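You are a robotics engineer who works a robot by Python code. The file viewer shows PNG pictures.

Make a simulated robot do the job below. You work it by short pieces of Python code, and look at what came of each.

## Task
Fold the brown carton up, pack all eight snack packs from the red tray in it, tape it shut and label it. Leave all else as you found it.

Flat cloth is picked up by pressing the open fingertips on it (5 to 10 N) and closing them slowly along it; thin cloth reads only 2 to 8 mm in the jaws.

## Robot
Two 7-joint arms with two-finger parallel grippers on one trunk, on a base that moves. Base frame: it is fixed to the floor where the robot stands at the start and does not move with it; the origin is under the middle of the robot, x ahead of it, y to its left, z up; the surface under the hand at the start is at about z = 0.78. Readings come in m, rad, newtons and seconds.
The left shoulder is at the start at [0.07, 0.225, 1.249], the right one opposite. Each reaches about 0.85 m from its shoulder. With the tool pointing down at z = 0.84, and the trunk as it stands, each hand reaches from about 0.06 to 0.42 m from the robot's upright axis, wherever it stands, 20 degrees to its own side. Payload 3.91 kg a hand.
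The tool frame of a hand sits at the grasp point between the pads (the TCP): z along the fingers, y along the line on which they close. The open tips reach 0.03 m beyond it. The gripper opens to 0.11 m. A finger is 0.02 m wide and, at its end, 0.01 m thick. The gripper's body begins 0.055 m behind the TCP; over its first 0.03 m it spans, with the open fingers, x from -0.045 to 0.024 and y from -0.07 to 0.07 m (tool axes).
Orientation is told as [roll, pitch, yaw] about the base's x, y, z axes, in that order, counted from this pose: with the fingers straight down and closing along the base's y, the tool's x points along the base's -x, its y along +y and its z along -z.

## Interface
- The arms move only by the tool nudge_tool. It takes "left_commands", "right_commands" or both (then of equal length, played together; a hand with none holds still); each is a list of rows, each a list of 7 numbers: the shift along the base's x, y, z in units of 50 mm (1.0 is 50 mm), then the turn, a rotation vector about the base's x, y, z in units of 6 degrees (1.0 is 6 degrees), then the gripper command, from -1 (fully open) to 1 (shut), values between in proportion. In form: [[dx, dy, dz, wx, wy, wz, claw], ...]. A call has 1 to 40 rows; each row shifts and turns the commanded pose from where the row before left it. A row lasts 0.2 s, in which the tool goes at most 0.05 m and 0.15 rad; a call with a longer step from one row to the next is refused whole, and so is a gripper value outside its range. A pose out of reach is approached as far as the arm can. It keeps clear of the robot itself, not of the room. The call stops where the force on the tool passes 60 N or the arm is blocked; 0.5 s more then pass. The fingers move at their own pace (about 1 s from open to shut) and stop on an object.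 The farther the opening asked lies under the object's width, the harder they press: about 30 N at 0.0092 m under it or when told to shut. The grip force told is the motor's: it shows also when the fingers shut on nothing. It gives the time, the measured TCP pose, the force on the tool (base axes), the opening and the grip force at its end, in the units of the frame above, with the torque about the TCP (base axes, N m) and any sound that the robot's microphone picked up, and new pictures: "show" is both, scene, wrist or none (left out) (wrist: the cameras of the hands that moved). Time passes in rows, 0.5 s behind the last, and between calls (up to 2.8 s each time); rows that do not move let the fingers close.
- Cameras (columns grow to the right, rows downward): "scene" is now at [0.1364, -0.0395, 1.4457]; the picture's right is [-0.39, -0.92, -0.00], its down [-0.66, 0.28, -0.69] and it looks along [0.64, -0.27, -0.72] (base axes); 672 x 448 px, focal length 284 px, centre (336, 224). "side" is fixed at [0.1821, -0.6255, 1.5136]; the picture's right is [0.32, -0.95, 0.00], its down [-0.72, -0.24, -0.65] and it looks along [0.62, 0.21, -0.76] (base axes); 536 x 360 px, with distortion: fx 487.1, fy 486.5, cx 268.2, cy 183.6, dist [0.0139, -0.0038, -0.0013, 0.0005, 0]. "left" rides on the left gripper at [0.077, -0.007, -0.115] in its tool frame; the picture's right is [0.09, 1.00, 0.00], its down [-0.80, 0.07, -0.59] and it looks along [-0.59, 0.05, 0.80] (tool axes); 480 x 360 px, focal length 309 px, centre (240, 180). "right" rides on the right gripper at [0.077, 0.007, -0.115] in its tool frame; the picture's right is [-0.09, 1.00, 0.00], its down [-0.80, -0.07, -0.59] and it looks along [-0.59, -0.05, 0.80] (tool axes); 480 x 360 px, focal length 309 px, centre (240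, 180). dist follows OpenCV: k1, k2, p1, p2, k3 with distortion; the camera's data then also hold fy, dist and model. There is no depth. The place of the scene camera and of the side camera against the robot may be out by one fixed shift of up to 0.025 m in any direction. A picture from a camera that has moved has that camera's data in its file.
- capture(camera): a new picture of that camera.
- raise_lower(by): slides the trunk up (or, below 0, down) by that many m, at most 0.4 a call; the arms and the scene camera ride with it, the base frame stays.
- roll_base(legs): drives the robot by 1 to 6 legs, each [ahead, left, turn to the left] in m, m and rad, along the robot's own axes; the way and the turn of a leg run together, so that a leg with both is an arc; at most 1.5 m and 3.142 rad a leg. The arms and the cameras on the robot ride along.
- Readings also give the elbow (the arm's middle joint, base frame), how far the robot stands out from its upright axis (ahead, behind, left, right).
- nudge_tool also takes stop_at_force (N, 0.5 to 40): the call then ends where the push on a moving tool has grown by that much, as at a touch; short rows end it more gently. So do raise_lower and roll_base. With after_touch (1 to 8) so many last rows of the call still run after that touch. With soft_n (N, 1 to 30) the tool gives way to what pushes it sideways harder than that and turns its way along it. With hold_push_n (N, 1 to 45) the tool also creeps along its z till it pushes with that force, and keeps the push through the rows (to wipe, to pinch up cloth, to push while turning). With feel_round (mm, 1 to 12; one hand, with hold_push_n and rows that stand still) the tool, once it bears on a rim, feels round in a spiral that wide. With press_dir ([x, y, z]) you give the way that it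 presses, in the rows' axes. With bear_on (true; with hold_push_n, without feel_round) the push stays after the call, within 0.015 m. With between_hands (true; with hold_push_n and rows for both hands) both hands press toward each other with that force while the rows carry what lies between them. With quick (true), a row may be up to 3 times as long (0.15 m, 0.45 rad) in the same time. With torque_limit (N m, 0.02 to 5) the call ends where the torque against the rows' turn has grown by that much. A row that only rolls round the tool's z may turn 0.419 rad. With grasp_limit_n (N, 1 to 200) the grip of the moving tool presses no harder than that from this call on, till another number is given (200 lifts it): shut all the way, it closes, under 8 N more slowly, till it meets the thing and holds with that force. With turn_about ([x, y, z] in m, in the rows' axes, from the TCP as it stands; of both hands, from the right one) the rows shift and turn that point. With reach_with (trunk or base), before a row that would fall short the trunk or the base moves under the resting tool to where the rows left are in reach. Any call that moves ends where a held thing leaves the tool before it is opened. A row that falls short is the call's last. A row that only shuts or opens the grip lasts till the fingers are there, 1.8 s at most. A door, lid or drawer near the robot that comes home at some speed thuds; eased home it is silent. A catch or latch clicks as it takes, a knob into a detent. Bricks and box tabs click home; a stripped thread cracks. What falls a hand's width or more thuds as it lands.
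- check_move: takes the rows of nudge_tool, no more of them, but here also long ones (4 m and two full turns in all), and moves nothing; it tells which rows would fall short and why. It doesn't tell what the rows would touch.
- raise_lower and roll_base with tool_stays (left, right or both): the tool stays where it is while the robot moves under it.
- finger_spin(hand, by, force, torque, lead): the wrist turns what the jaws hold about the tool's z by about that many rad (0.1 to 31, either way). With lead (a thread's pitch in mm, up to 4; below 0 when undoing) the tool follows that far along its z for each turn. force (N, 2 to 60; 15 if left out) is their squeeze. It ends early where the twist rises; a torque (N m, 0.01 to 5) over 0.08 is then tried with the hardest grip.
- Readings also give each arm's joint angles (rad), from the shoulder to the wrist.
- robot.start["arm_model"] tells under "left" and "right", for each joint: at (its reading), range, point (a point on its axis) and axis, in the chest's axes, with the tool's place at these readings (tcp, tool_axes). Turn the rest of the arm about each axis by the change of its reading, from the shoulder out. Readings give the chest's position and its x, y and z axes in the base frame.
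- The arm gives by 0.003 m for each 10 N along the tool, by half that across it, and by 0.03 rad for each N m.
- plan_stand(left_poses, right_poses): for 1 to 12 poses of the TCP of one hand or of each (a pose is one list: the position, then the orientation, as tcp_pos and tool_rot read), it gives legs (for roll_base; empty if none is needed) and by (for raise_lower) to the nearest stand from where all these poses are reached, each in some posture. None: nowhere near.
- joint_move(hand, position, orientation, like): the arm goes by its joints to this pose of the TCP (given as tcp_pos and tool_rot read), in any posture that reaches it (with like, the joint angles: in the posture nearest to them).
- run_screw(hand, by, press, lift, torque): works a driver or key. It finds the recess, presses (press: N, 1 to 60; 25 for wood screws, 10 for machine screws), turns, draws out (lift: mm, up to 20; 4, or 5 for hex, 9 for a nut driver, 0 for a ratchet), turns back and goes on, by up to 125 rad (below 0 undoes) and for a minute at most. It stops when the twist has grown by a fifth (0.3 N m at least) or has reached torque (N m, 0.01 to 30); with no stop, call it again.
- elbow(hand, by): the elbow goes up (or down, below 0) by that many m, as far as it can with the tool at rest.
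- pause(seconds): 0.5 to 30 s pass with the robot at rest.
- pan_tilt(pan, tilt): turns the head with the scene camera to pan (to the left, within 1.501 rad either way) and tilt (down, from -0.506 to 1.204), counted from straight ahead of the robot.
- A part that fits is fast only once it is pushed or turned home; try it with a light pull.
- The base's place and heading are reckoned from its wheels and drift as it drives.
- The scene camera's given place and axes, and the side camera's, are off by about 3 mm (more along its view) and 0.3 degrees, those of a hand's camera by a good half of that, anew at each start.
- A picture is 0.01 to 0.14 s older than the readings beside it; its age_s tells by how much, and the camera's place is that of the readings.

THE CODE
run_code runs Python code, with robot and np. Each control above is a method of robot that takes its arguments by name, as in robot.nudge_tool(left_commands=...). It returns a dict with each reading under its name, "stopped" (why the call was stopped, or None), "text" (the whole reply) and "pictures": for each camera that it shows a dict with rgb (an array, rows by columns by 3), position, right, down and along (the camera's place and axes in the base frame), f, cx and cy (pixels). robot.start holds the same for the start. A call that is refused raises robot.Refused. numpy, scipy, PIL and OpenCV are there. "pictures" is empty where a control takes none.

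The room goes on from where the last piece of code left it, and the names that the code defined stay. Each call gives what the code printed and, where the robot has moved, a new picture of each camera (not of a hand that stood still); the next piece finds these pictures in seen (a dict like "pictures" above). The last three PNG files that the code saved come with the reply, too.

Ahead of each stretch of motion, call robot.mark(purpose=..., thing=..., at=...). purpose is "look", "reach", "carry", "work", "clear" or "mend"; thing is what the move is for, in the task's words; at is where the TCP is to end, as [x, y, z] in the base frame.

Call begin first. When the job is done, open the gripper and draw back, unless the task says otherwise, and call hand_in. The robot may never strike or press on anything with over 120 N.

Request:
begin()

```text
The code runs in /workdir/runs/start0.
clock: 0.0
left_tcp_pos: [0.4397, -0.0358, 0.9167]
left_tool_rot: [0.004, -0.004, 0.0]
left_force: [1.1, 0.5, 0.2]
left_wrist_torque: [-0.01, 0.02, 0.01]
left_grip_width: 0.1099
left_grip_force: 0.0
left_joint angles: [0.318, -0.143, -0.66, 1.658, 0.204, -2.005, 0.483]
left_elbow: [0.1779, 0.1733, 0.9746]
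right_tcp_pos: [0.3555, -0.3656, 1.0078]
right_tool_rot: [0.002, 0.0, -0.001]
right_force: [0.1, -0.3, -0.5]
right_wrist_torque: [-0.02, 0.0, -0.01]
right_grip_width: 0.1098
right_grip_force: 0.1
right_joint angles: [-0.33, 1.871, 0.251, 2.169, -1.333, 0.183, 2.278]
right_elbow: [0.1194, -0.51, 1.3297]
trunk travel left (down, up): [-0.744, 0.196]
robot x, y, heading: [0.0001, 0.001, 0.0]
stands out: [0.49, 0.266, 0.286, 0.589]
chest position: [-0.0028, -0.0025, 1.251]
chest axes: [[1.0, 0.0, 0.0024], [0.0, 1.0, 0.0012], [-0.0024, -0.0012, 1.0]]
head pan, tilt: [-0.398, 0.808]
at 0 s; pictures: scene, right, left, side
```

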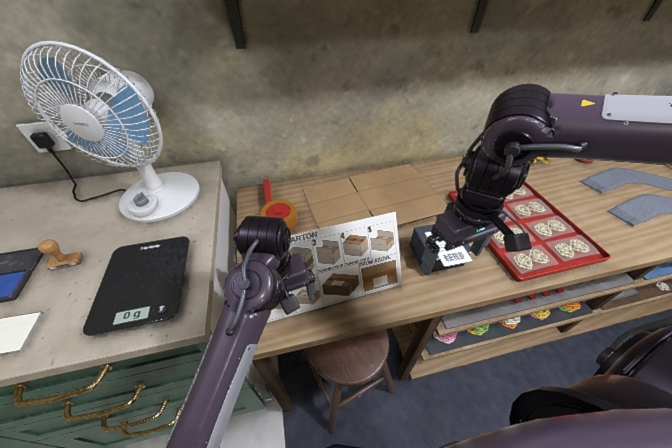

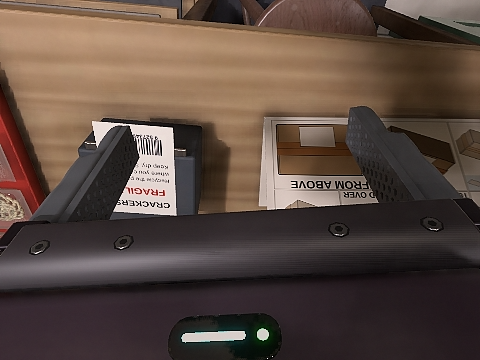

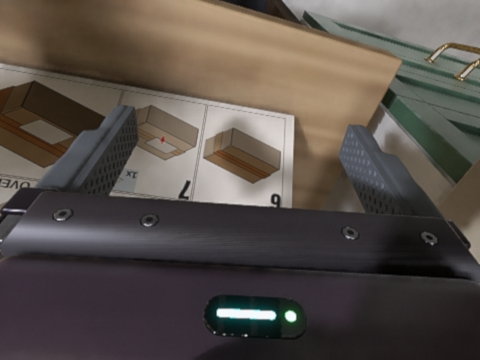

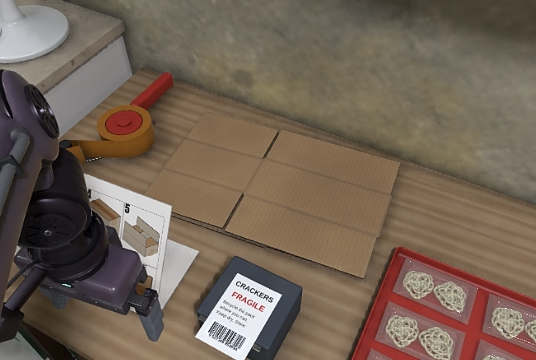

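```python
from PIL import Image
import cv2, json
print(robot.start.keys())
print(robot.start['arm_model'])
P=robot.start['pictures']
for k,v in P.items():
    print(k,{a:b for a,b in v.items() if a!='rgb'})
def crop(pic,box,scale,name):
    im=Image.fromarray(pic['rgb'] if isinstance(pic,dict) else pic).crop(box)
    im=im.resize((int(im.width*scale),int(im.height*scale)),Image.LANCZOS); im.save(name)
crop(P['scene'],(220,150,460,340),5,'a.png')
crop(P['side'],(0,0,536,360),2.5,'b.png')
crop(P['scene'],(400,130,672,340),4.5,'c.png')
print([m for m in dir(robot) if not m.startswith('_')])
```

```text
dict_keys(['stopped', 'text', 'clock', 'left_tcp_pos', 'left_tool_rot', 'left_force', 'left_wrist_torque', 'left_grip_width', 'left_grip_force', 'left_joint angles', 'left_elbow', 'right_tcp_pos', 'right_tool_rot', 'right_force', 'right_wrist_torque', 'right_grip_width', 'right_grip_force', 'right_joint angles', 'right_elbow', 'trunk travel left (down, up)', 'robot x, y, heading', 'stands out', 'chest position', 'chest axes', 'head pan, tilt', 'pictures', 'arm_model'])
{'left': {'at': [0.318, -0.14347, -0.65956, 1.65806, 0.20351, -2.00521, 0.48363], 'range': [[-1.15192, 2.96706], [-0.40143, 2.56563], [-2.56563, 2.56563], [0.03491, 2.51327], [-1.46608, 1.46608], [-2.00713, 2.00713], [-3.00197, 3.00197]], 'point': [[0.073, 0.1564, -0.0025], [0.073, 0.2264, -0.0026], [0.1007, 0.2135, -0.0872], [0.1797, 0.1711, -0.2782], [0.385, -0.0014, -0.1795], [0.4454, -0.0329, -0.1481], [0.4451, -0.033, -0.2031]], 'axis': [[0.0, -1.0, 0.0012], [0.9506, 0.0004, 0.3104], [-0.3072, 0.1441, 0.9407], [-0.6176, -0.7822, -0.0819], [-0.3692, 0.1964, 0.9084], [-0.4645, -0.8856, 0.0027], [0.0038, 0.001, 1.0]], 'slides': [False, False, False, False, False, False, False], 'tcp': [0.4446, -0.0331, -0.3381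], 'tool_axes': [[-1.0, -0.0006, 0.0038], [-0.0006, 1.0, -0.001], [-0.0038, -0.001, -1.0]]}, 'right': {'at': [-0.32987, 1.87117, 0.2508, 2.1691, -1.33396, 0.18256, 2.27748], 'range': [[-1.15192, 2.96706], [-0.40143, 2.56563], [-2.56563, 2.56563], [0.03491, 2.51327], [-1.46608, 1.46608], [-2.00713, 2.00713], [-3.00197, 3.00197]], 'point': [[0.073, -0.1536, -0.0021], [0.073, -0.2236, -0.0021], [0.0817, -0.3095, 0.0232], [0.1219, -0.5086, 0.0803], [0.353, -0.353, 0.0172], [0.3616, -0.3634, -0.0566], [0.3614, -0.3635, -0.1116]], 'axis': [[0.0, -1.0, 0.0012], [-0.9453, 0.0004, 0.3262], [0.0965, -0.9549, 0.2808], [0.0673, 0.2877, 0.9554], [0.6391, -0.7477, 0.1802], [0.7606, 0.6492, -0.0035], [-0.0036, -0.0013, -1.0]], 'slides': [False, False, False, False, False, False, False], 'tcp': [0.3609, -0.3636, -0.2466], 'tool_axes': [[-1.0, 0.0001, 0.0036], [0.0001, 1.0, -0.0013], [-0.0036, -0.0013, -1.0]]}}
scene {'position': array([ 0.1364, -0.0395,  1.4457]), 'right': array([-0.3876, -0.9218, -0.002 ]), 'down': array([-0.6644,  0.2809, -0.6926]), 'along': array([ 0.639 , -0.2671, -0.7214]), 'f': 284.0, 'cx': 336.0, 'cy': 224.0, 'age_s': 0.12}
right {'position': array([ 0.2803, -0.36  ,  1.122 ]), 'right': array([ 8.760e-02,  9.961e-01, -3.000e-04]), 'down': array([ 0.8001, -0.0702,  0.5958]), 'along': array([ 0.5934, -0.0524, -0.8032]), 'f': 308.9, 'cx': 240.0, 'cy': 180.0, 'age_s': 0.119}
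left {'position': array([ 0.362 , -0.0432,  1.0311]), 'right': array([-0.0889,  0.9961,  0.0012]), 'down': array([0.7997, 0.0706, 0.5961]), 'along': array([ 0.5937,  0.0539, -0.8029]), 'f': 308.9, 'cx': 240.0, 'cy': 180.0, 'age_s': 0.116}
side {'position': array([ 0.1821, -0.6255,  1.5136]), 'right': array([ 0.3158, -0.9488,  0.    ]), 'down': array([-0.7198, -0.2396, -0.6515]), 'along': array([ 0.6182,  0.2058, -0.7586]), 'f': 487.1, 'cx': 268.2, 'cy': 183.6, 'fy': 486.5, 'dist': array([ 0.0139, -0.0038, -0.0013,  0.0005,  0.    ]), 'model': 'radial', 'age_s': 0.089}
['Refused', 'start']
at 0 s; pictures: a.png, b.png, c.png
```

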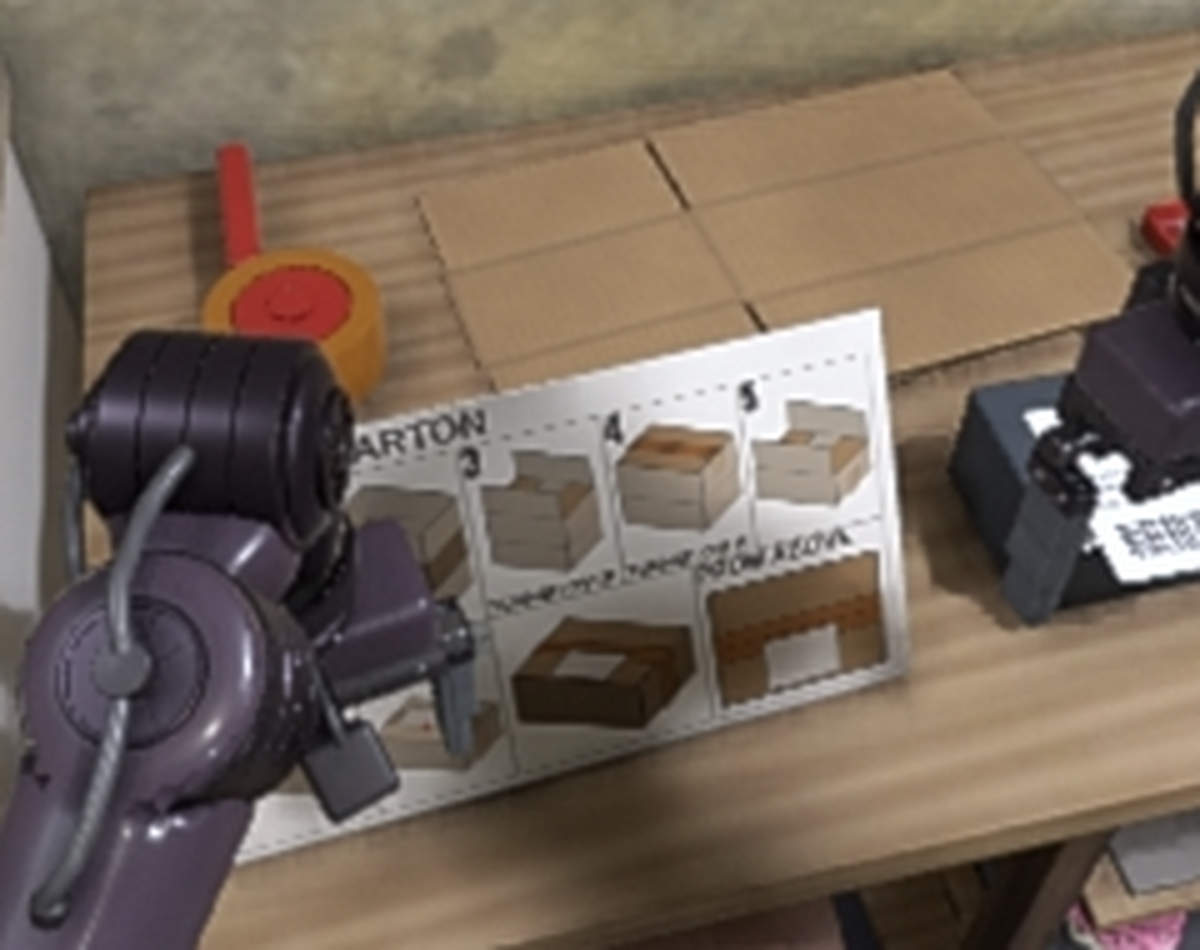

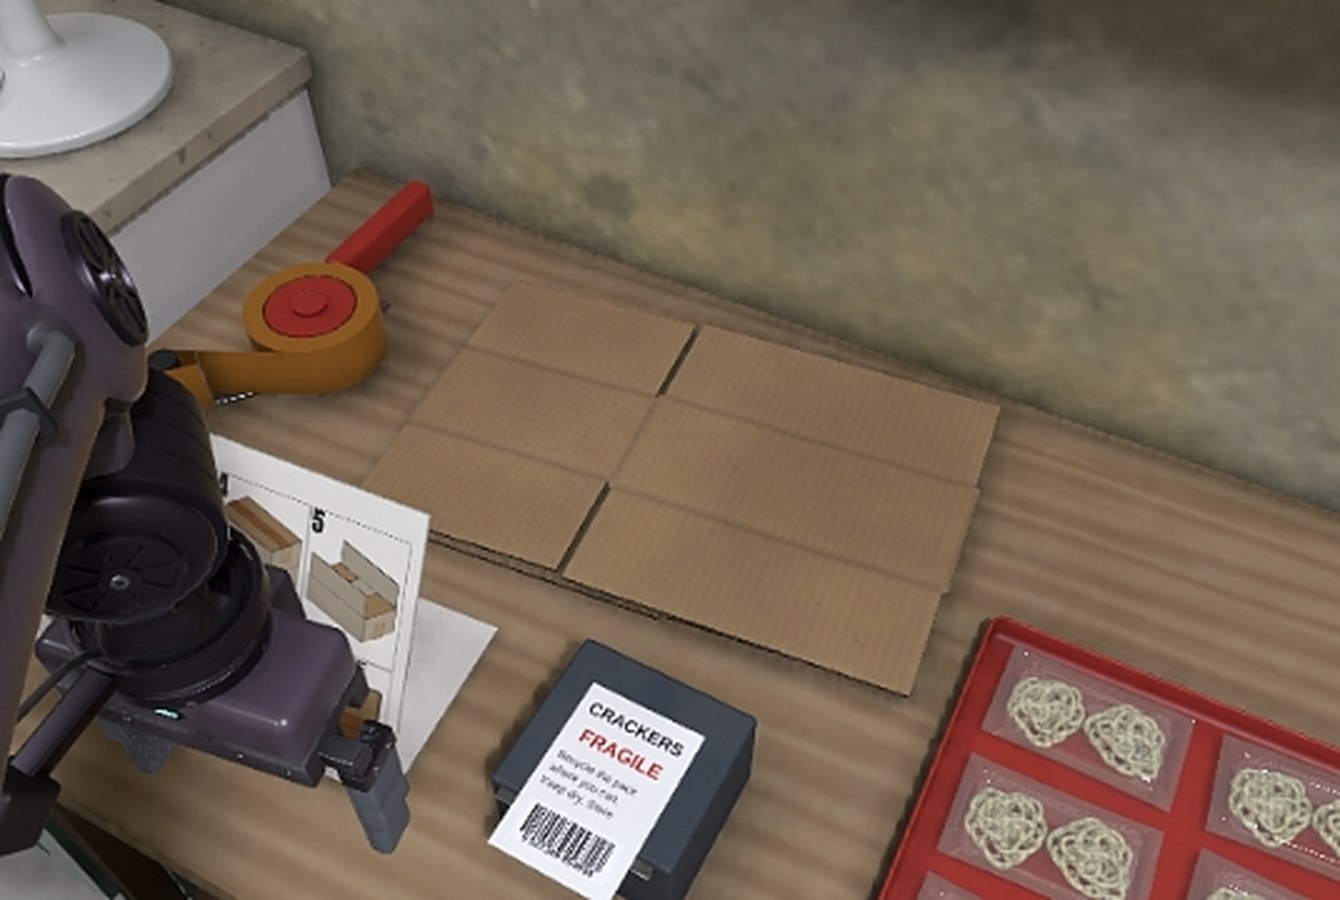

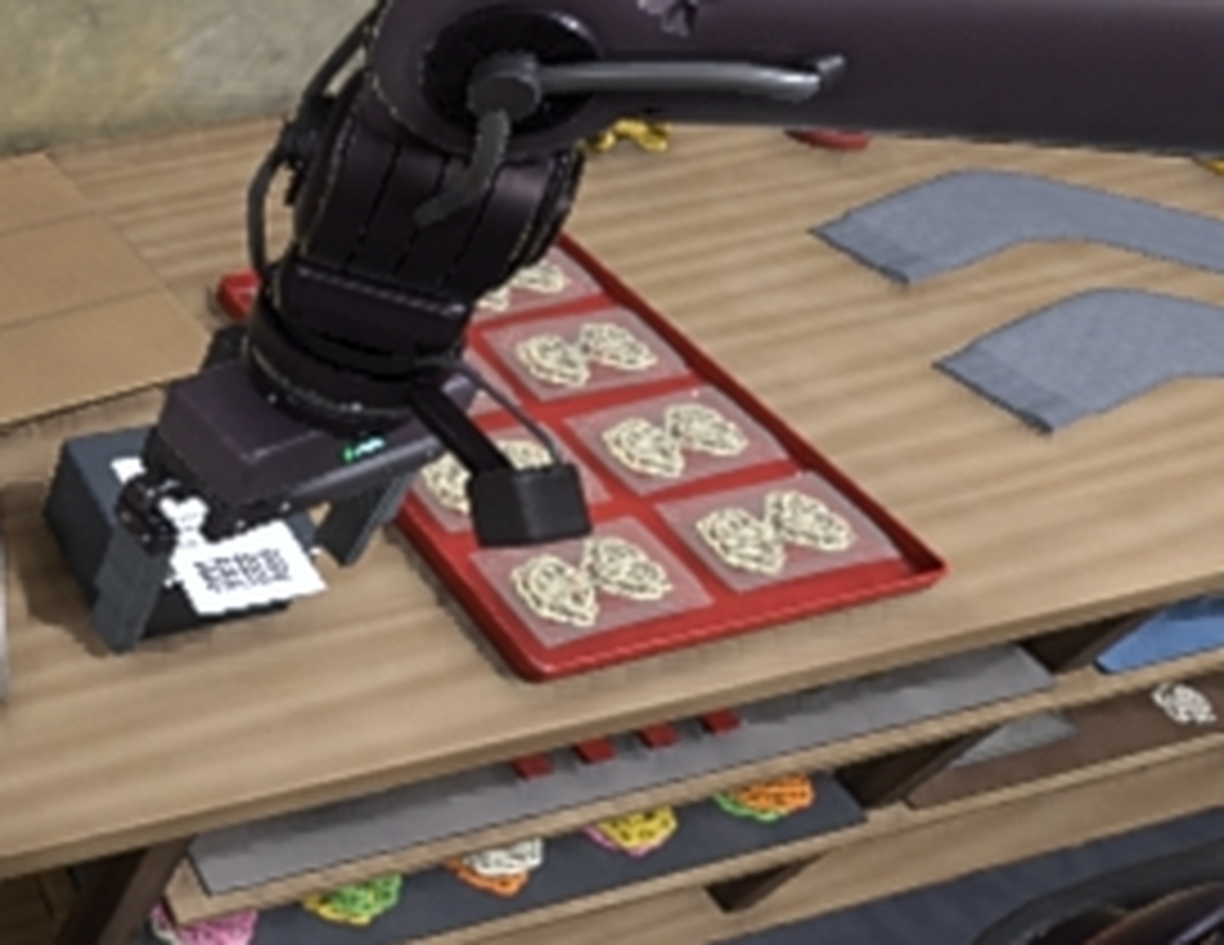

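```python
def rot180(p): return p['rgb'][::-1,::-1].copy()
crop(rot180(P['left']),(150,130,480,320),4,'a.png')
crop(rot180(P['right']),(0,130,420,300),3.2,'b.png')
crop(P['side'],(40,50,240,330),4,'c.png')
```

```text
at 0 s; pictures: a.png, b.png, c.png
```

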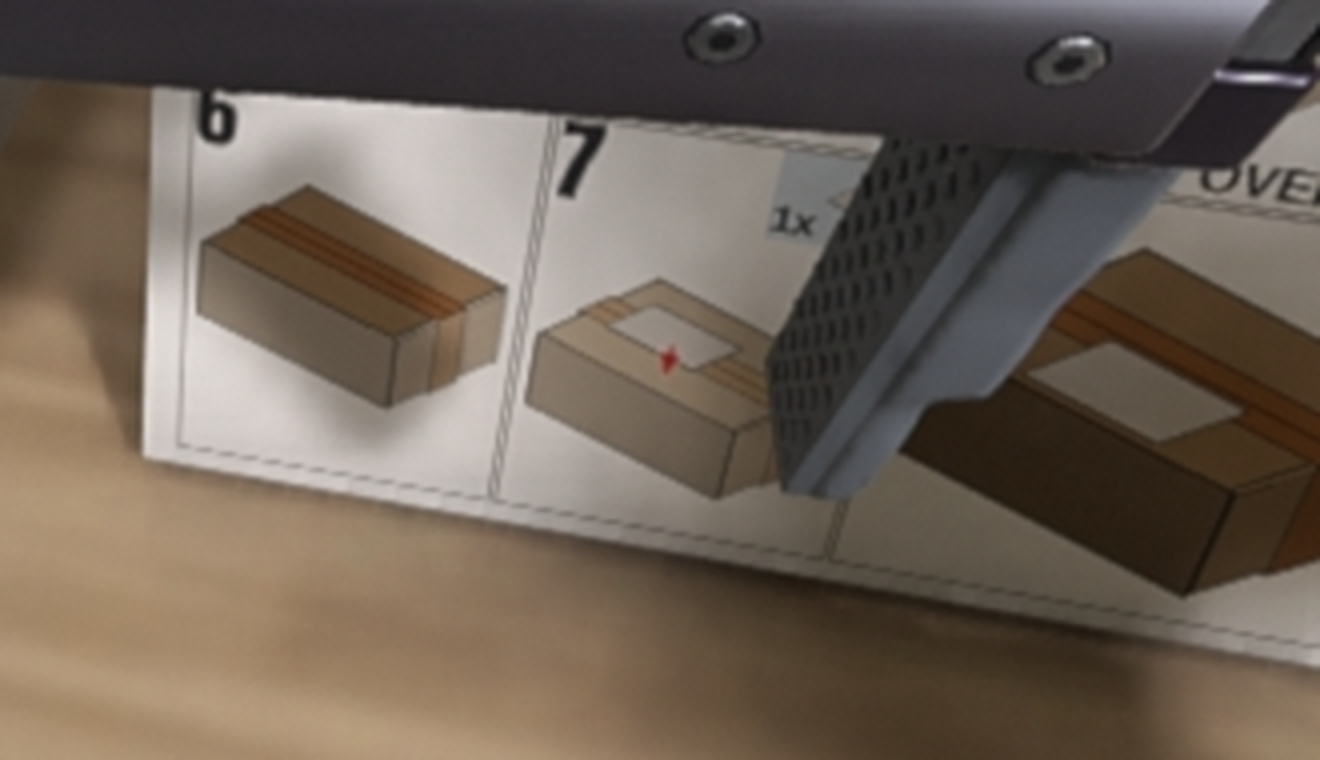

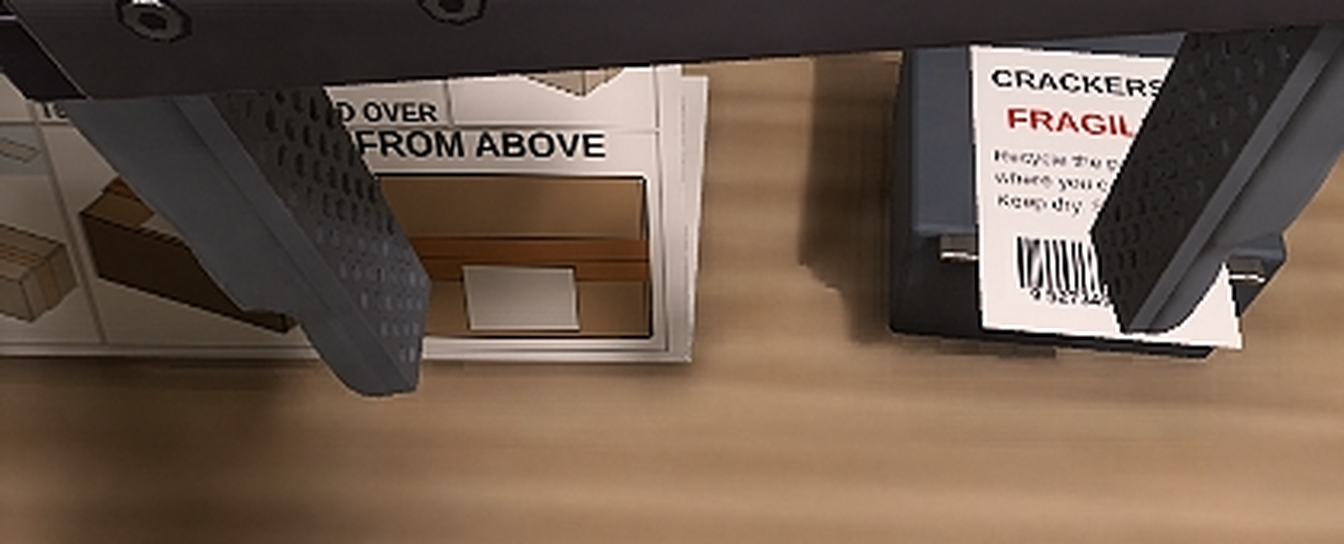

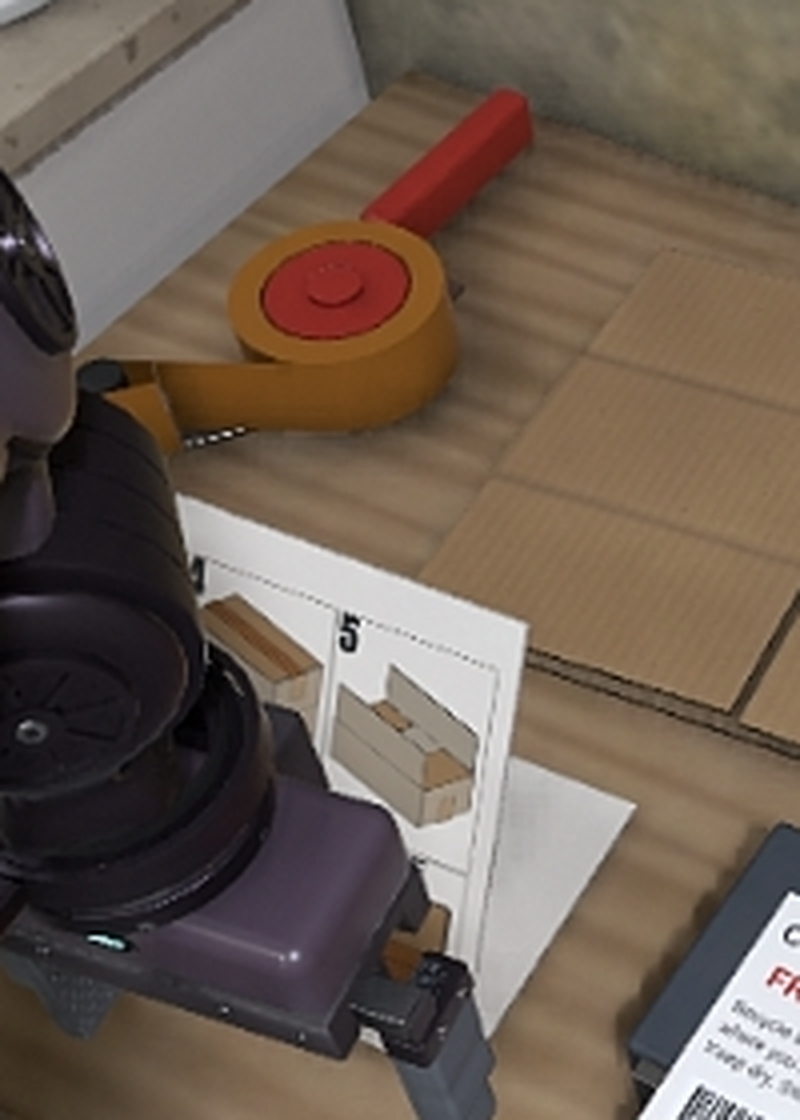

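```python
from scipy.spatial.transform import Rotation as Rot
np.set_printoptions(precision=4,suppress=True,linewidth=160)
def ray(p,uv):
    u,v=uv
    if 'dist' in p:
        K=np.array([[p['f'],0,p['cx']],[0,p['fy'],p['cy']],[0,0,1.]])
        x,y=cv2.undistortPoints(np.array([[[u,v]]],float),K,np.array(p['dist']))[0,0]
    else:
        x=(u-p['cx'])/p['f']; y=(v-p['cy'])/p['f']
    d=np.array(p['along'])+x*np.array(p['right'])+y*np.array(p['down'])
    return np.array(p['position'],float),d/np.linalg.norm(d)
def onz(p,uv,z):
    o,d=ray(p,uv); return o+d*(z-o[2])/d[2]
def onplane(p,uv,p0,n):
    o,d=ray(p,uv); return o+d*np.dot(np.array(p0)-o,n)/np.dot(d,n)
def proj(p,X):
    X=np.array(X,float)-p['position']
    c=np.array([X@p['right'],X@p['down'],X@p['along']])
    x,y=c[0]/c[2],c[1]/c[2]
    if 'dist' in p:
        k1,k2,p1,p2,k3=p['dist']; r2=x*x+y*y; g=1+k1*r2+k2*r2*r2+k3*r2**3
        x,y=x*g+2*p1*x*y+p2*(r2+2*x*x), y*g+p1*(r2+2*y*y)+2*p2*x*y
        return np.array([p['cx']+p['f']*x,p['cy']+p['fy']*y])
    return np.array([p['cx']+p['f']*x,p['cy']+p['f']*y])
def tri(*obs):
    A=np.zeros((3,3));b=np.zeros(3);R=[]
    for p,uv in obs:
        o,d=ray(p,uv);M=np.eye(3)-np.outer(d,d);A+=M;b+=M@o;R.append((o,M))
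    X=np.linalg.solve(A,b)
    return X,[round(float(np.linalg.norm(M@(X-o))),4) for o,M in R]
S=P['scene'];D=P['side']
sa=lambda x,y:(220+x/5-.5,150+y/5-.5)
sb=lambda x,y:(x/2.5-.5,y/2.5-.5)
sc=lambda x,y:(400+x/4.5-.5,130+y/4.5-.5)
pairs={'carton far left':(sa(415,192),sb(517,281)),'carton far right':(sa(948,70),sb(1000,406)),'slot far':(sa(648,141),sb(698,326)),'slot far end':(sa(688,208),sb(662,395)),'slot near begin':(sa(746,303),sb(607,483)),
'card top right':(sa(878,310),sb(431,514)),'handle end':(sa(233,146),sb(419,184)),'hub':(sa(290,298),sb(310,302)),'table corner':(sa(88,190),sb(357,168)),'disp corner':(sa(972,388),sb(588,640)),'label corner':(sa(1022,410),sb(594,683)),'label corner2':(sa(1122,586),sb(488,846)),'tray corner':(sc(220,280),sb(990,620))}
for k,(a,b) in pairs.items(): print(k,*tri((S,a),(D,b)),onz(S,a,.785),onz(D,b,.785))
for k,a in {'tableFL':sa(200,950),'tableFR':sa(1200,790),'tableBR':sa(1200,32),'trayFL':sc(535,680),'trayFR':sc(946,572),'cardBR':sa(905,680),'cardBL':sa(235,862),'tF':sc(1224,565)}.items(): print(k,onz(S,a,.78))
for k,a in {'cNR':sb(909,695),'slotN':sb(561,571),'cr1':sb(979,488),'cr2':sb(947,592),'cl1':sb(467,345),'cl2':sb(412,421),'base':sb(497,629),'wall':sb(1340,510)}.items(): print(k,onz(D,a,.785))
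```

```text
carton far left [ 0.9177 -0.2368  0.8018] [0.0006, 0.0006] [ 0.9391 -0.242   0.785 ] [ 0.9342 -0.228   0.785 ]
carton far right [ 0.8891 -0.663   0.8112] [0.0005, 0.0005] [ 0.9195 -0.6885  0.785 ] [ 0.9162 -0.6644  0.785 ]
slot far [ 0.8985 -0.4099  0.8124] [0.002, 0.002] [ 0.9283 -0.4254  0.785 ] [ 0.9294 -0.4008  0.785 ]
slot far end [ 0.8192 -0.4052  0.8087] [0.0002, 0.0002] [ 0.8443 -0.4188  0.785 ] [ 0.8408 -0.3977  0.785 ]
slot near begin [ 0.7161 -0.3966  0.8116] [0.0012, 0.0012] [ 0.7386 -0.4113  0.785 ] [ 0.7379 -0.3875  0.785 ]
card top right [ 0.5408 -0.3628  0.972 ] [0.0014, 0.0014] [ 0.6979 -0.4899  0.785 ] [ 0.6669 -0.2713  0.785 ]
handle end [ 0.9686 -0.1236  0.8418] [0.0005, 0.0005] [ 1.046  -0.1315  0.785 ] [ 1.0358 -0.0808  0.785 ]
hub [ 0.7862 -0.1188  0.8551] [0.0003, 0.0003] [ 0.8637 -0.1282  0.785 ] [ 0.85   -0.0652  0.785 ]
table corner [ 1.0254 -0.0208  0.7946] [0.002, 0.002] [ 1.0352 -0.0209  0.785 ] [ 1.0398 -0.0111  0.785 ]
disp corner [ 0.5515 -0.4479  0.8693] [0.0001, 0.0001] [ 0.6123 -0.5076  0.785 ] [ 0.5998 -0.4247  0.785 ]
label corner [ 0.5245 -0.4624  0.8709] [0.001, 0.001] [ 0.584  -0.5259  0.785 ] [ 0.569  -0.4408  0.785 ]
label corner2 [ 0.4113 -0.4426  0.8666] [0.0002, 0.0002] [ 0.4497 -0.4993  0.785 ] [ 0.4405 -0.4195  0.785 ]
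tray corner [ 0.6819 -0.6858  0.8189] [0.0008, 0.0008] [ 0.7125 -0.7211  0.785 ] [ 0.7052 -0.6888  0.785 ]
tableFL [0.4506 0.0239 0.78  ]
tableFR [ 0.3342 -0.4604  0.78  ]
tableBR [ 0.8902 -0.9196  0.78  ]
trayFL [ 0.3357 -0.6606  0.78  ]
trayFR [ 0.2932 -0.9709  0.78  ]
cardBR [ 0.4472 -0.3569  0.78  ]
cardBL [ 0.4866 -0.0011  0.78  ]
tF [ 0.2267 -1.143   0.78  ]
cNR [ 0.6276 -0.6462  0.785 ]
slotN [ 0.6488 -0.3847  0.785 ]
cr1 [ 0.8239 -0.662   0.785 ]
cr2 [ 0.7195 -0.6557  0.785 ]
cl1 [ 0.8441 -0.2199  0.785 ]
cl2 [ 0.7491 -0.2148  0.785 ]
base [ 0.588  -0.3606  0.785 ]
wall [ 0.8882 -0.9246  0.785 ]
at 0 s; pictures: none, as the robot has not moved
```

```python
crop(S,(420,220,490,285),14,'a.png')
crop(D,(110,270,290,360),7,'b.png')
crop(P['right'],(70,95,300,220),6,'c.png')
for h in ('left','right'):
    p=np.array(robot.start[h+'_tcp_pos'])
    for s in (1,-1):
        X=p+[0,s*.06,-.03]
        print(h,s,X,proj(S,X),proj(D,X),proj(P[h],X))
```

```text
left 1 [0.4397 0.0242 0.8867] [250.2406 323.6567] [-72.5197 226.128 ] [351.9563 144.2417]
left -1 [ 0.4397 -0.0958  0.8867] [306.0537 302.7988] [ -8.4881 246.4443] [124.6225 126.3543]
right 1 [ 0.3555 -0.3056  0.9778] [419.5003 277.7072] [ 58.7132 307.6325] [359.2102 122.0484]
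right -1 [ 0.3555 -0.4256  0.9778] [468.992  258.2565] [149.6686 338.317 ] [129.332  140.1503]
at 0 s; pictures: a.png, b.png, c.png
```

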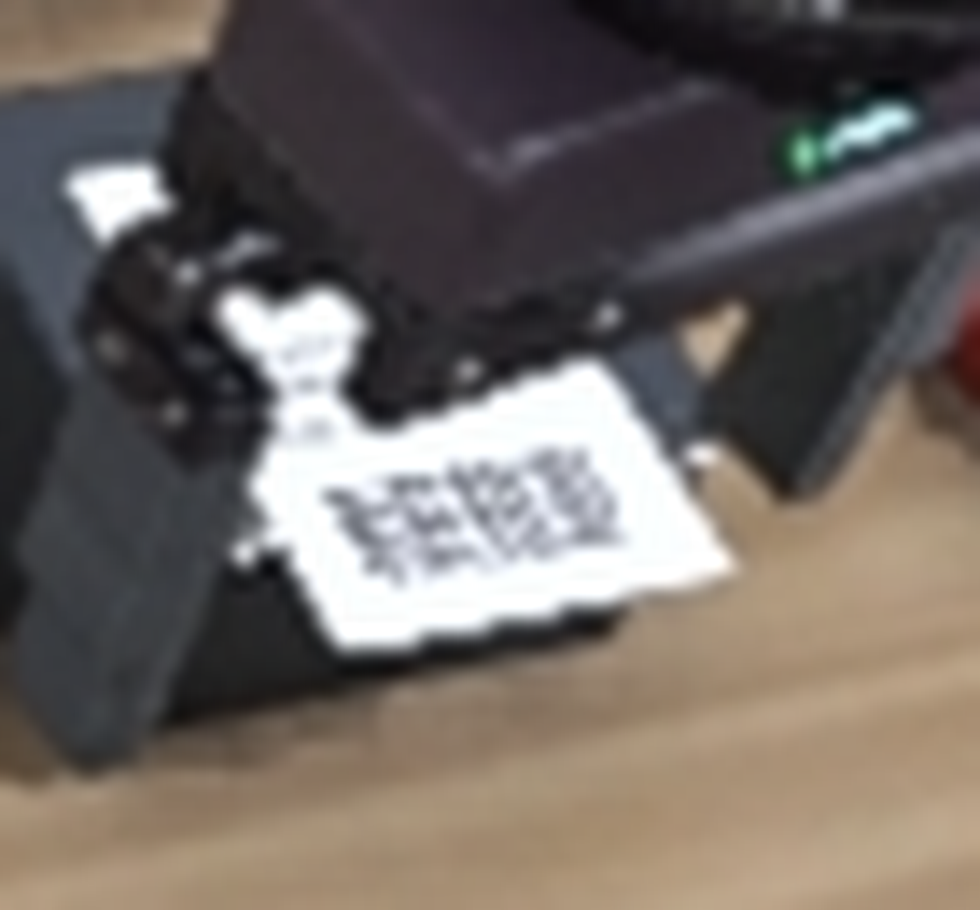

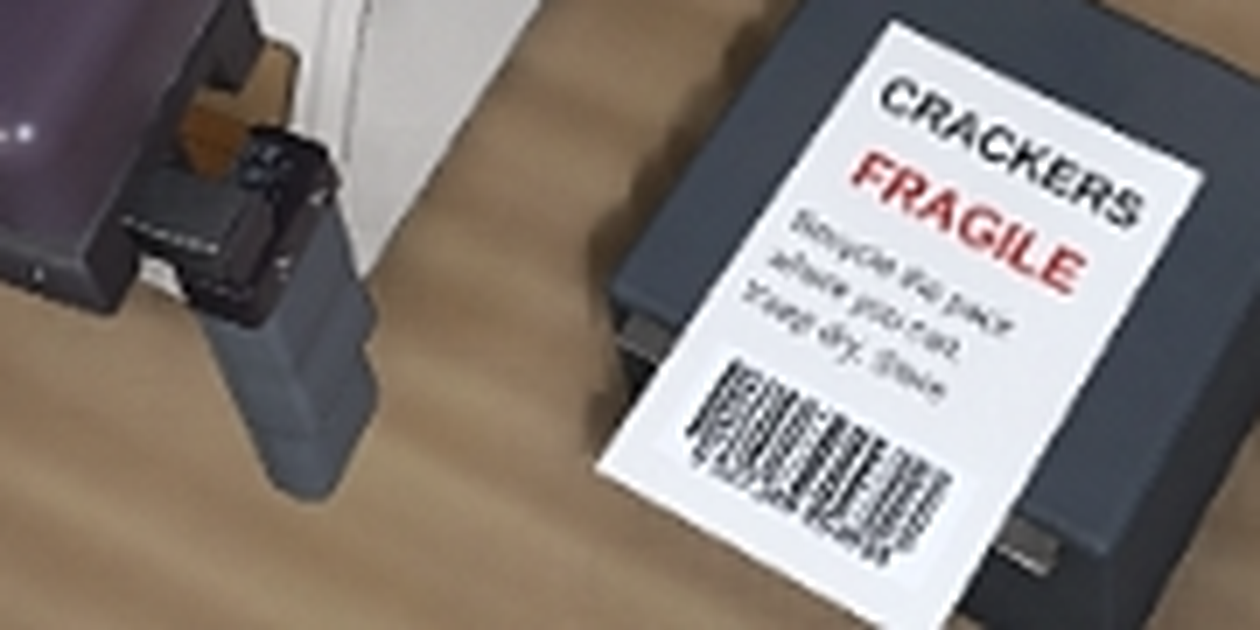

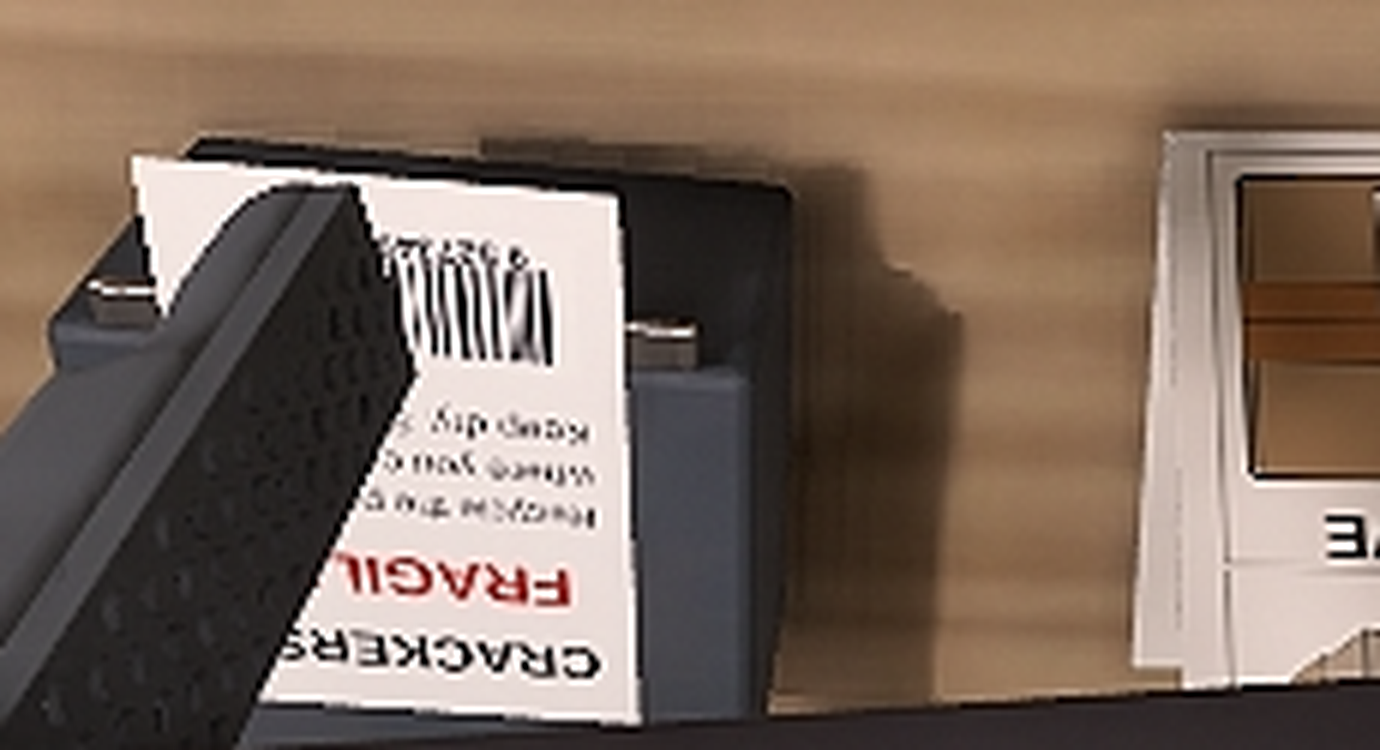

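```python
from scipy.optimize import least_squares
def cp(x0,y0,s): return lambda x,y:(x0+x/s-.5,y0+y/s-.5)
a=cp(420,220,14);b=cp(110,270,7);c=cp(70,95,6)
def sh(p,d):
    q=dict(p);q['position']=np.array(p['position'])+d;return q
pr=np.array(robot.start['right_tcp_pos']);pl=np.array(robot.start['left_tcp_pos'])
multi=[[('S',a(343,652)),('D',b(594,468)),('R',c(619,196))],[('S',a(64,172)),('D',b(892,19)),('R',c(641,724))],[('S',a(742,572)),('R',c(131,157))],[('D',sb(497,629)),('R',c(1133,666))],[('S',sa(905,680)),('R',c(1166,131)),('D',b(365,280))][:2]]
known=[(pr+[0,.059,-.03],'S',a(92,770)),(pr+[0,-.058,-.03],'S',a(798,498)),(pr+[0,-.06,-.03],'D',b(310,495)),(pl+[0,-.059,-.03],'S',sa(463,752))]
def res(x):
    C={'S':sh(S,x[:3]),'D':sh(D,x[:3]),'R':P['right']};r=[]
    for i,m in enumerate(multi):
        for k,uv in m: r+=list(proj(C[k],x[3+3*i:6+3*i])-uv)
    for X,k,uv in known: r+=list(.5*(proj(C[k],X)-uv))
    return r
x0=np.r_[0,0,0,np.tile([.45,-.45,.85],len(multi))]
o=least_squares(res,x0);print(o.x.reshape(-1,3));print(np.round(o.fun,1))
```

```text
[[ 0.0009  0.0069 -0.0163]
 [ 0.4113 -0.4361  0.8534]
 [ 0.5239 -0.4562  0.8546]
 [ 0.3985 -0.5138  0.8498]
 [ 0.5805 -0.3593  0.7822]
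 [ 0.444  -0.3454  0.7735]]
[ 0.6  0.   0.1  1.5  0.6  1.   0.5  0.4  0.4  0.7  0.6  0.7  0.3  0.5  0.   0.2  0.2  0.5  0.3  0.3 -0.1 -0.2 -0.  -0.1 -0.5 -1.3 -1.3 -1.1 -0.8 -2.6 -1.9
 -0.8]
at 0 s; pictures: none, as the robot has not moved
```

```python
SHIFT=np.array([0.001,0.007,-0.016])
R0=np.diag([-1.,1,-1])
def toolR(rpy): return Rot.from_euler('xyz',rpy).as_matrix()@R0
def rpyof(R): return Rot.from_matrix(R@R0.T).as_euler('xyz')
def RZ(d): return Rot.from_euler('z',d,degrees=True).as_matrix()
def RX(d): return Rot.from_euler('x',d,degrees=True).as_matrix()
def RY(d): return Rot.from_euler('y',d,degrees=True).as_matrix()
def unit(v): v=np.array(v,float); return v/np.linalg.norm(v)
def frame(z,x=None,y=None):
    z=unit(z)
    if x is not None:
        x=unit(np.array(x)-z*np.dot(x,z)); y=np.cross(z,x)
    else:
        y=unit(np.array(y)-z*np.dot(y,z)); x=np.cross(y,z)
    return np.c_[x,y,z]
ST={'r':robot.start,'g':{'left':-1.,'right':-1.}}
def pose(h,r=None):
    r=r or ST['r']; return np.array(r[h+'_tcp_pos'],float),toolR(r[h+'_tool_rot'])
def gcmd(w): return float(np.clip(1-2*w/0.11,-1,1))
def show(r,full=False):
    ST['r']=r
    if full: print(r['text']); return r
    print('t',r['clock'],'stopped',r['stopped'],'base',r['robot x, y, heading'],'chest z',r['chest position'][2])
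    for h in ('left','right'):
        print(' ',h,r[h+'_tcp_pos'],'rpy',np.round(np.degrees(r[h+'_tool_rot']),1),'F',r[h+'_force'],'T',r[h+'_wrist_torque'],'w',r[h+'_grip_width'],'gf',r[h+'_grip_force'],'\n     q',r[h+'_joint angles'],'el',r[h+'_elbow'])
    known=set(robot.start.keys())
    for k in r:
        if k not in known: print('  ',k,':',r[k])
    return r
def path(h,wps,v=0.04,w=0.13,n=None,start=None,ease=True):
    """wps: list of (pos or None, R or None, width or None). returns list of (pos,R,g) samples"""
    p,R=start[:2] if start else pose(h); g=start[2] if start else ST['g'][h]
    K=[(p,R,g)]
    for wp in wps:
        wp=list(wp)+[None]*(3-len(wp))
        K.append((K[-1][0] if wp[0] is None else np.array(wp[0],float),K[-1][1] if wp[1] is None else wp[1],K[-1][2] if wp[2] is None else gcmd(wp[2])))
    c=[max(np.linalg.norm(b[0]-a[0])/v,Rot.from_matrix(b[1]@a[1].T).magnitude()/w,abs(b[2]-a[2])/0.6,1e-6) for a,b in zip(K,K[1:])]
    cum=np.r_[0,np.cumsum(c)]
    nn=int(np.ceil(cum[-1]+(1 if ease else 0)-1e-6)); n=max(n or 0,nn,1)
    wt=np.ones(n)
    if ease and n>=3: wt[0]=wt[-1]=.5
    s=np.cumsum(wt)/wt.sum()*cum[-1]
    out=[]
    for t in s:
        i=min(np.searchsorted(cum,t-1e-9)-1,len(c)-1); i=max(i,0); f=min((t-cum[i])/c[i],1); a,b=K[i],K[i+1]
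        out.append((a[0]+f*(b[0]-a[0]),Rot.from_rotvec(f*Rot.from_matrix(b[1]@a[1].T).as_rotvec()).as_matrix()@a[1],a[2]+f*(b[2]-a[2])))
    return out
def rows(h,samp):
    p,R=pose(h);out=[]
    for q,Q,g in samp:
        out.append([*((q-p)/.05),*(Rot.from_matrix(Q@R.T).as_rotvec()/np.radians(6)),float(np.clip(g,-1,1))]);p,R=q,Q
    return [[float(x) for x in r] for r in out]
def play(L=None,Rr=None,check=False,**kw):
    sm={h:s for h,s in (('left',L),('right',Rr)) if s}
    n=max(len(s) for s in sm.values())
    sm={h:s+[s[-1]]*(n-len(s)) for h,s in sm.items()}
    args={h+'_commands':rows(h,s) for h,s in sm.items()}
    if check:
        r=robot.check_move(**args);print(r['text']);return r
    r=robot.nudge_tool(**args,**kw)
    for h,s in sm.items(): ST['g'][h]=s[-1][2]
    show(r)
    for h,s in sm.items():
        p,R=pose(h);print('  err',h,np.round((p-s[-1][0])*1000,1),'mm',round(np.degrees(Rot.from_matrix(R@s[-1][1].T).magnitude()),1),'deg')
    return r
def go(L=None,Rr=None,v=0.04,w=0.13,hold=0,ease=True,**kw):
    n=max(len(path(h,x,v,w,ease=ease)) for h,x in (('left',L),('right',Rr)) if x)
    s={h:(path(h,x,v,w,n,ease=ease) if x else None) for h,x in (('left',L),('right',Rr))}
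    s={h:(x+[x[-1]]*hold if x else None) for h,x in s.items()}
    return play(s['left'],s['right'],**kw)
def cam(name):
    r=robot.capture(camera=name);p=r['pictures'][name]
    return sh(p,SHIFT) if name in('scene','side') else p
robot.mark(purpose='reach',thing='brown carton (hands up over the instruction card)',at=[0.43,0.05,1.11])
r=go(L=[([0.425,-0.02,1.0],None),([0.43,0.05,1.11],R0)],Rr=[([0.37,-0.50,1.09],R0)])
print(r['text'])
```

```text
t 0.6 stopped stopped in row 1 (left hand): the arm was blocked (upper arm on the robot's body); the commanded pose is now the measured one base [0.0001, 0.001, 0.0] chest z 1.251
  left [0.4395, -0.0361, 0.9168] rpy [ 0.2 -0.2  0. ] F [0.1, -0.9, 0.0] T [0.03, 0.02, -0.02] w 0.1099 gf 0.1 
     q [0.318, -0.143, -0.661, 1.658, 0.204, -2.005, 0.485] el [0.1779, 0.1733, 0.9746]
  right [0.3559, -0.3653, 1.0079] rpy [ 0.1  0.  -0.1] F [-0.4, 1.5, 0.6] T [0.02, -0.02, 0.0] w 0.1098 gf 0.0 
     q [-0.33, 1.871, 0.251, 2.169, -1.333, 0.183, 2.278] el [0.1194, -0.51, 1.3297]
   left hand out of reach, approached as far as the arm can : row 1 (row 1: joint 6 at its end (1 is at the shoulder); short by 0.016 m and 0.0 rad)
   left joints allow a turn about the tool's z of : [3.665, -2.443]
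   right joints allow a turn about the tool's z of : [0.698, -5.411]
   stops so far : 1
   stopped in row 1 (left hand) : the arm was blocked (upper arm on the robot's body); the commanded pose is now the measured one
  err left [   9.5  -86.1 -193.2] mm 0.3 deg
  err right [-14.1 134.7 -82.1] mm 0.1 deg
clock: 0.6
left_tcp_pos: [0.4395, -0.0361, 0.9168]
left_tool_rot: [0.004, -0.004, 0.0]
left_force: [0.1, -0.9, 0.0]
left_wrist_torque: [0.03, 0.02, -0.02]
left_grip_width: 0.1099
left_grip_force: 0.1
left_joint angles: [0.318, -0.143, -0.661, 1.658, 0.204, -2.005, 0.485]
left_elbow: [0.1779, 0.1733, 0.9746]
left hand out of reach, approached as far as the arm can: row 1 (row 1: joint 6 at its end (1 is at the shoulder); short by 0.016 m and 0.0 rad)
right_tcp_pos: [0.3559, -0.3653, 1.0079]
right_tool_rot: [0.002, 0.0, -0.001]
right_force: [-0.4, 1.5, 0.6]
right_wrist_torque: [0.02, -0.02, 0.0]
right_grip_width: 0.1098
right_grip_force: 0.0
right_joint angles: [-0.33, 1.871, 0.251, 2.169, -1.333, 0.183, 2.278]
right_elbow: [0.1194, -0.51, 1.3297]
left joints allow a turn about the tool's z of: [3.665, -2.443]
right joints allow a turn about the tool's z of: [0.698, -5.411]
trunk travel left (down, up): [-0.744, 0.196]
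robot x, y, heading: [0.0001, 0.001, 0.0]
stands out: [0.49, 0.266, 0.286, 0.589]
chest position: [-0.0028, -0.0026, 1.251]
chest axes: [[1.0, 0.0, 0.0024], [0.0, 1.0, 0.0012], [-0.0024, -0.0012, 1.0]]
head pan, tilt: [-0.398, 0.808]
stops so far: 1
stopped in row 1 (left hand): the arm was blocked (upper arm on the robot's body); the commanded pose is now the measured one
at 1 s; pictures: scene, side
```

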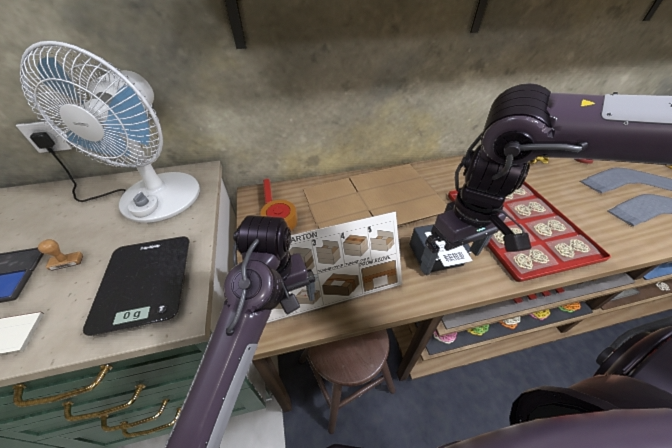

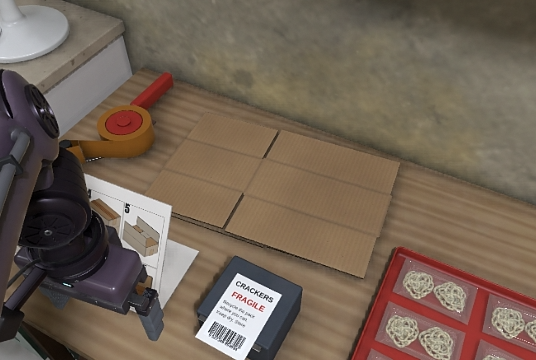

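```python
AM=robot.start['arm_model']
def _rot(a,t):
    K=np.array([[0,-a[2],a[1]],[a[2],0,-a[0]],[-a[1],a[0],0]]);return np.eye(3)+np.sin(t)*K+(1-np.cos(t))*K@K
MD={h:dict(at=np.array(m['at']),rg=np.array(m['range']),pt=np.array(m['point']),ax=np.array([unit(a) for a in m['axis']]),tcp=np.array(m['tcp']),R=Rot.from_matrix(np.array(m['tool_axes']).T).as_matrix()) for h,m in AM.items()}
def chest(r=None):
    r=r or ST['r'];return np.array(r['chest position']),np.array(r['chest axes']).T
def mkchest(x,y,hd,z): return np.array([x,y,z])+RZ(np.degrees(hd))@np.array([-.003,-.003,0]),RZ(np.degrees(hd))
def fk(h,q,ch=None,jac=False):
    m=MD[h];c,C=ch or chest();R=C.copy();t=c.copy();pts=[];axs=[]
    for i in range(7):
        pts.append(R@m['pt'][i]+t);axs.append(R@m['ax'][i])
        Q=_rot(m['ax'][i],q[i]-m['at'][i]);t=t+R@(m['pt'][i]-Q@m['pt'][i]);R=R@Q
    p=R@m['tcp']+t;pts=np.array(pts);axs=np.array(axs)
    if jac: return p,R@m['R'],pts,np.r_[np.cross(axs,p-pts).T,axs.T]
    return p,R@m['R'],pts
def ik(h,p,R,q0,ch=None,it=60,null=0.0):
    m=MD[h];q=np.array(q0,float);lo,hi=m['rg'].T;mid=(lo+hi)/2
    for k in range(it):
        a,A,pts,J=fk(h,q,ch,True)
        e=np.r_[p-a,.3*Rot.from_matrix(R@A.T).as_rotvec()];J=J.copy();J[3:]*=.3
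        if np.linalg.norm(e)<3e-4 and (null==0 or k>15):break
        W=np.ones(7)
        for _ in range(3):
            Jw=J*W;Ji=Jw.T@np.linalg.inv(Jw@Jw.T+2e-4*np.eye(6));dq=Ji@e
            if null and k<it-15:
                u=(q-mid)/((hi-lo)/2);dq=dq+W*((np.eye(7)-np.linalg.pinv(Jw)@Jw)@(-null*u**5))
            bad=((q+dq<lo+.02)&(dq<0))|((q+dq>hi-.02)&(dq>0))
            if not (bad&(W>0)).any():break
            W[bad]=0
        dq*=min(1,.35/max(np.abs(dq).max(),1e-9));q=np.clip(q+dq,lo+.02,hi-.02)
    a,A,pts=fk(h,q,ch)
    return q,np.linalg.norm(np.r_[p-a,.3*Rot.from_matrix(R@A.T).as_rotvec()]),pts
def margin(h,q): lo,hi=MD[h]['rg'].T; return float(np.minimum(q-lo,hi-q).min())
def sols(h,p,R,ch=None,n=30,seed=0):
    rng=np.random.default_rng(seed);lo,hi=MD[h]['rg'].T;out=[]
    for i in range(n):
        q,e,pts=ik(h,np.array(p,float),R,lo+(hi-lo)*rng.uniform(.15,.85,7),ch,null=.3)
        if e<1e-3 and all(np.abs(q-o[0]).max()>.35 for o in out): out.append((q,margin(h,q),pts[3]))
    return sorted(out,key=lambda o:-o[1])
for h in('left','right'):
    print(fk(h,ST['r'][h+'_joint angles'])[0],pose(h)[0])
    print(h,'zero pose',fk(h,np.zeros(7))[2]-chest()[0],fk(h,np.zeros(7))[1])
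for s in sols('left',[.43,.08,1.11],R0): print(s)
print()
for s in sols('left',pose('left')[0],R0): print(s)
r=go(L=[([0.44,0.0,0.94],None),([0.43,0.08,1.11],R0)],check=True)
```

```text
[ 0.4424 -0.0355  0.9138] [ 0.4395 -0.0361  0.9168]
left zero pose [[ 0.073   0.1564 -0.0021]
 [ 0.073   0.2264 -0.0022]
 [ 0.0731  0.2265 -0.0921]
 [ 0.0931  0.2265 -0.3021]
 [ 0.0731  0.2264 -0.5872]
 [ 0.0731  0.2265 -0.6622]
 [ 0.0731  0.2264 -0.7172]] [[-1.      0.      0.0001]
 [ 0.      1.      0.0001]
 [-0.0001  0.0001 -1.    ]]
[ 0.3589 -0.3657  1.0048] [ 0.3559 -0.3653  1.0079]
right zero pose [[ 0.073  -0.1536 -0.0021]
 [ 0.073  -0.2236 -0.0022]
 [ 0.073  -0.2236 -0.0922]
 [ 0.0931 -0.2236 -0.3022]
 [ 0.0731 -0.2236 -0.5872]
 [ 0.0732 -0.2236 -0.6622]
 [ 0.0731 -0.2236 -0.7172]] [[-1.     -0.0001  0.    ]
 [-0.0001  1.      0.0002]
 [-0.      0.0002 -1.    ]]
(array([ 2.2187,  0.4537, -1.9223,  1.8956, -1.3392,  0.5306,  2.9715]), 0.03046968236253056, array([0.2959, 0.3385, 1.4111]))

left hand would fall short: row 1, 2, 3, 4, 5, 6, 7 (row 1: joint 6 at its end (1 is at the shoulder); short by 0.015 m and 0.0 rad; another posture of the arm reaches the last pose; with reach_with the robot looks for a place from which the rows are in reach)
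at 1 s; pictures: scene, side
```

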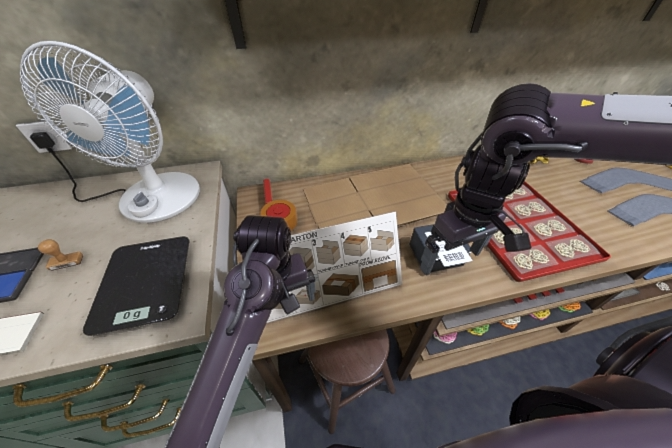

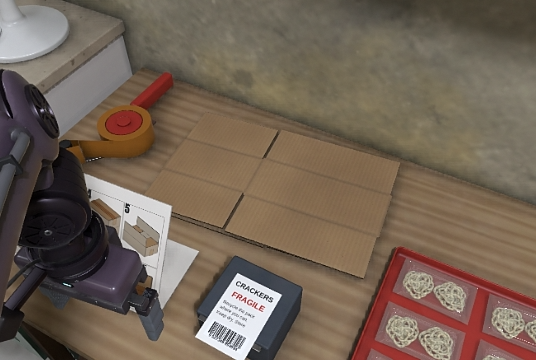

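```python
robot.mark(purpose='reach',thing='brown carton (hands up over the instruction card)',at=[0.44,-0.036,1.057])
r=show(robot.raise_lower(by=0.14))
L1=cam('left');S1=cam('scene');D1=cam('side')
crop(rot180(L1),(0,130,480,360),3,'a.png')
crop(S1,(220,170,460,360),5,'b.png')
crop(D1,(0,50,260,330),4,'c.png')
```

```text
t 2.8 stopped None base [0.0001, 0.001, 0.0] chest z 1.3917
  left [0.4397, -0.0364, 1.0572] rpy [ 0.1 -0.2  0. ] F [-0.2, 0.1, -0.3] T [-0.03, 0.04, 0.01] w 0.1099 gf 0.1 
     q [0.319, -0.143, -0.661, 1.655, 0.206, -2.002, 0.482] el [0.1804, 0.1703, 1.1142]
  right [0.3553, -0.3663, 1.146] rpy [ 0.1  0.  -0.1] F [0.1, -0.4, 0.3] T [-0.01, 0.0, 0.01] w 0.1098 gf 0.1 
     q [-0.332, 1.873, 0.248, 2.169, -1.328, 0.182, 2.279] el [0.1182, -0.5091, 1.4729]
   the left upper arm leant on something, up to 53 N : 
   hardest press of base, trunk or arm so far : 53 N
   stops so far : 1
at 3 s; hardest press of base, trunk or arm so far: 53 N; pictures: scene, right, left, side, a.png, b.png, c.png
```

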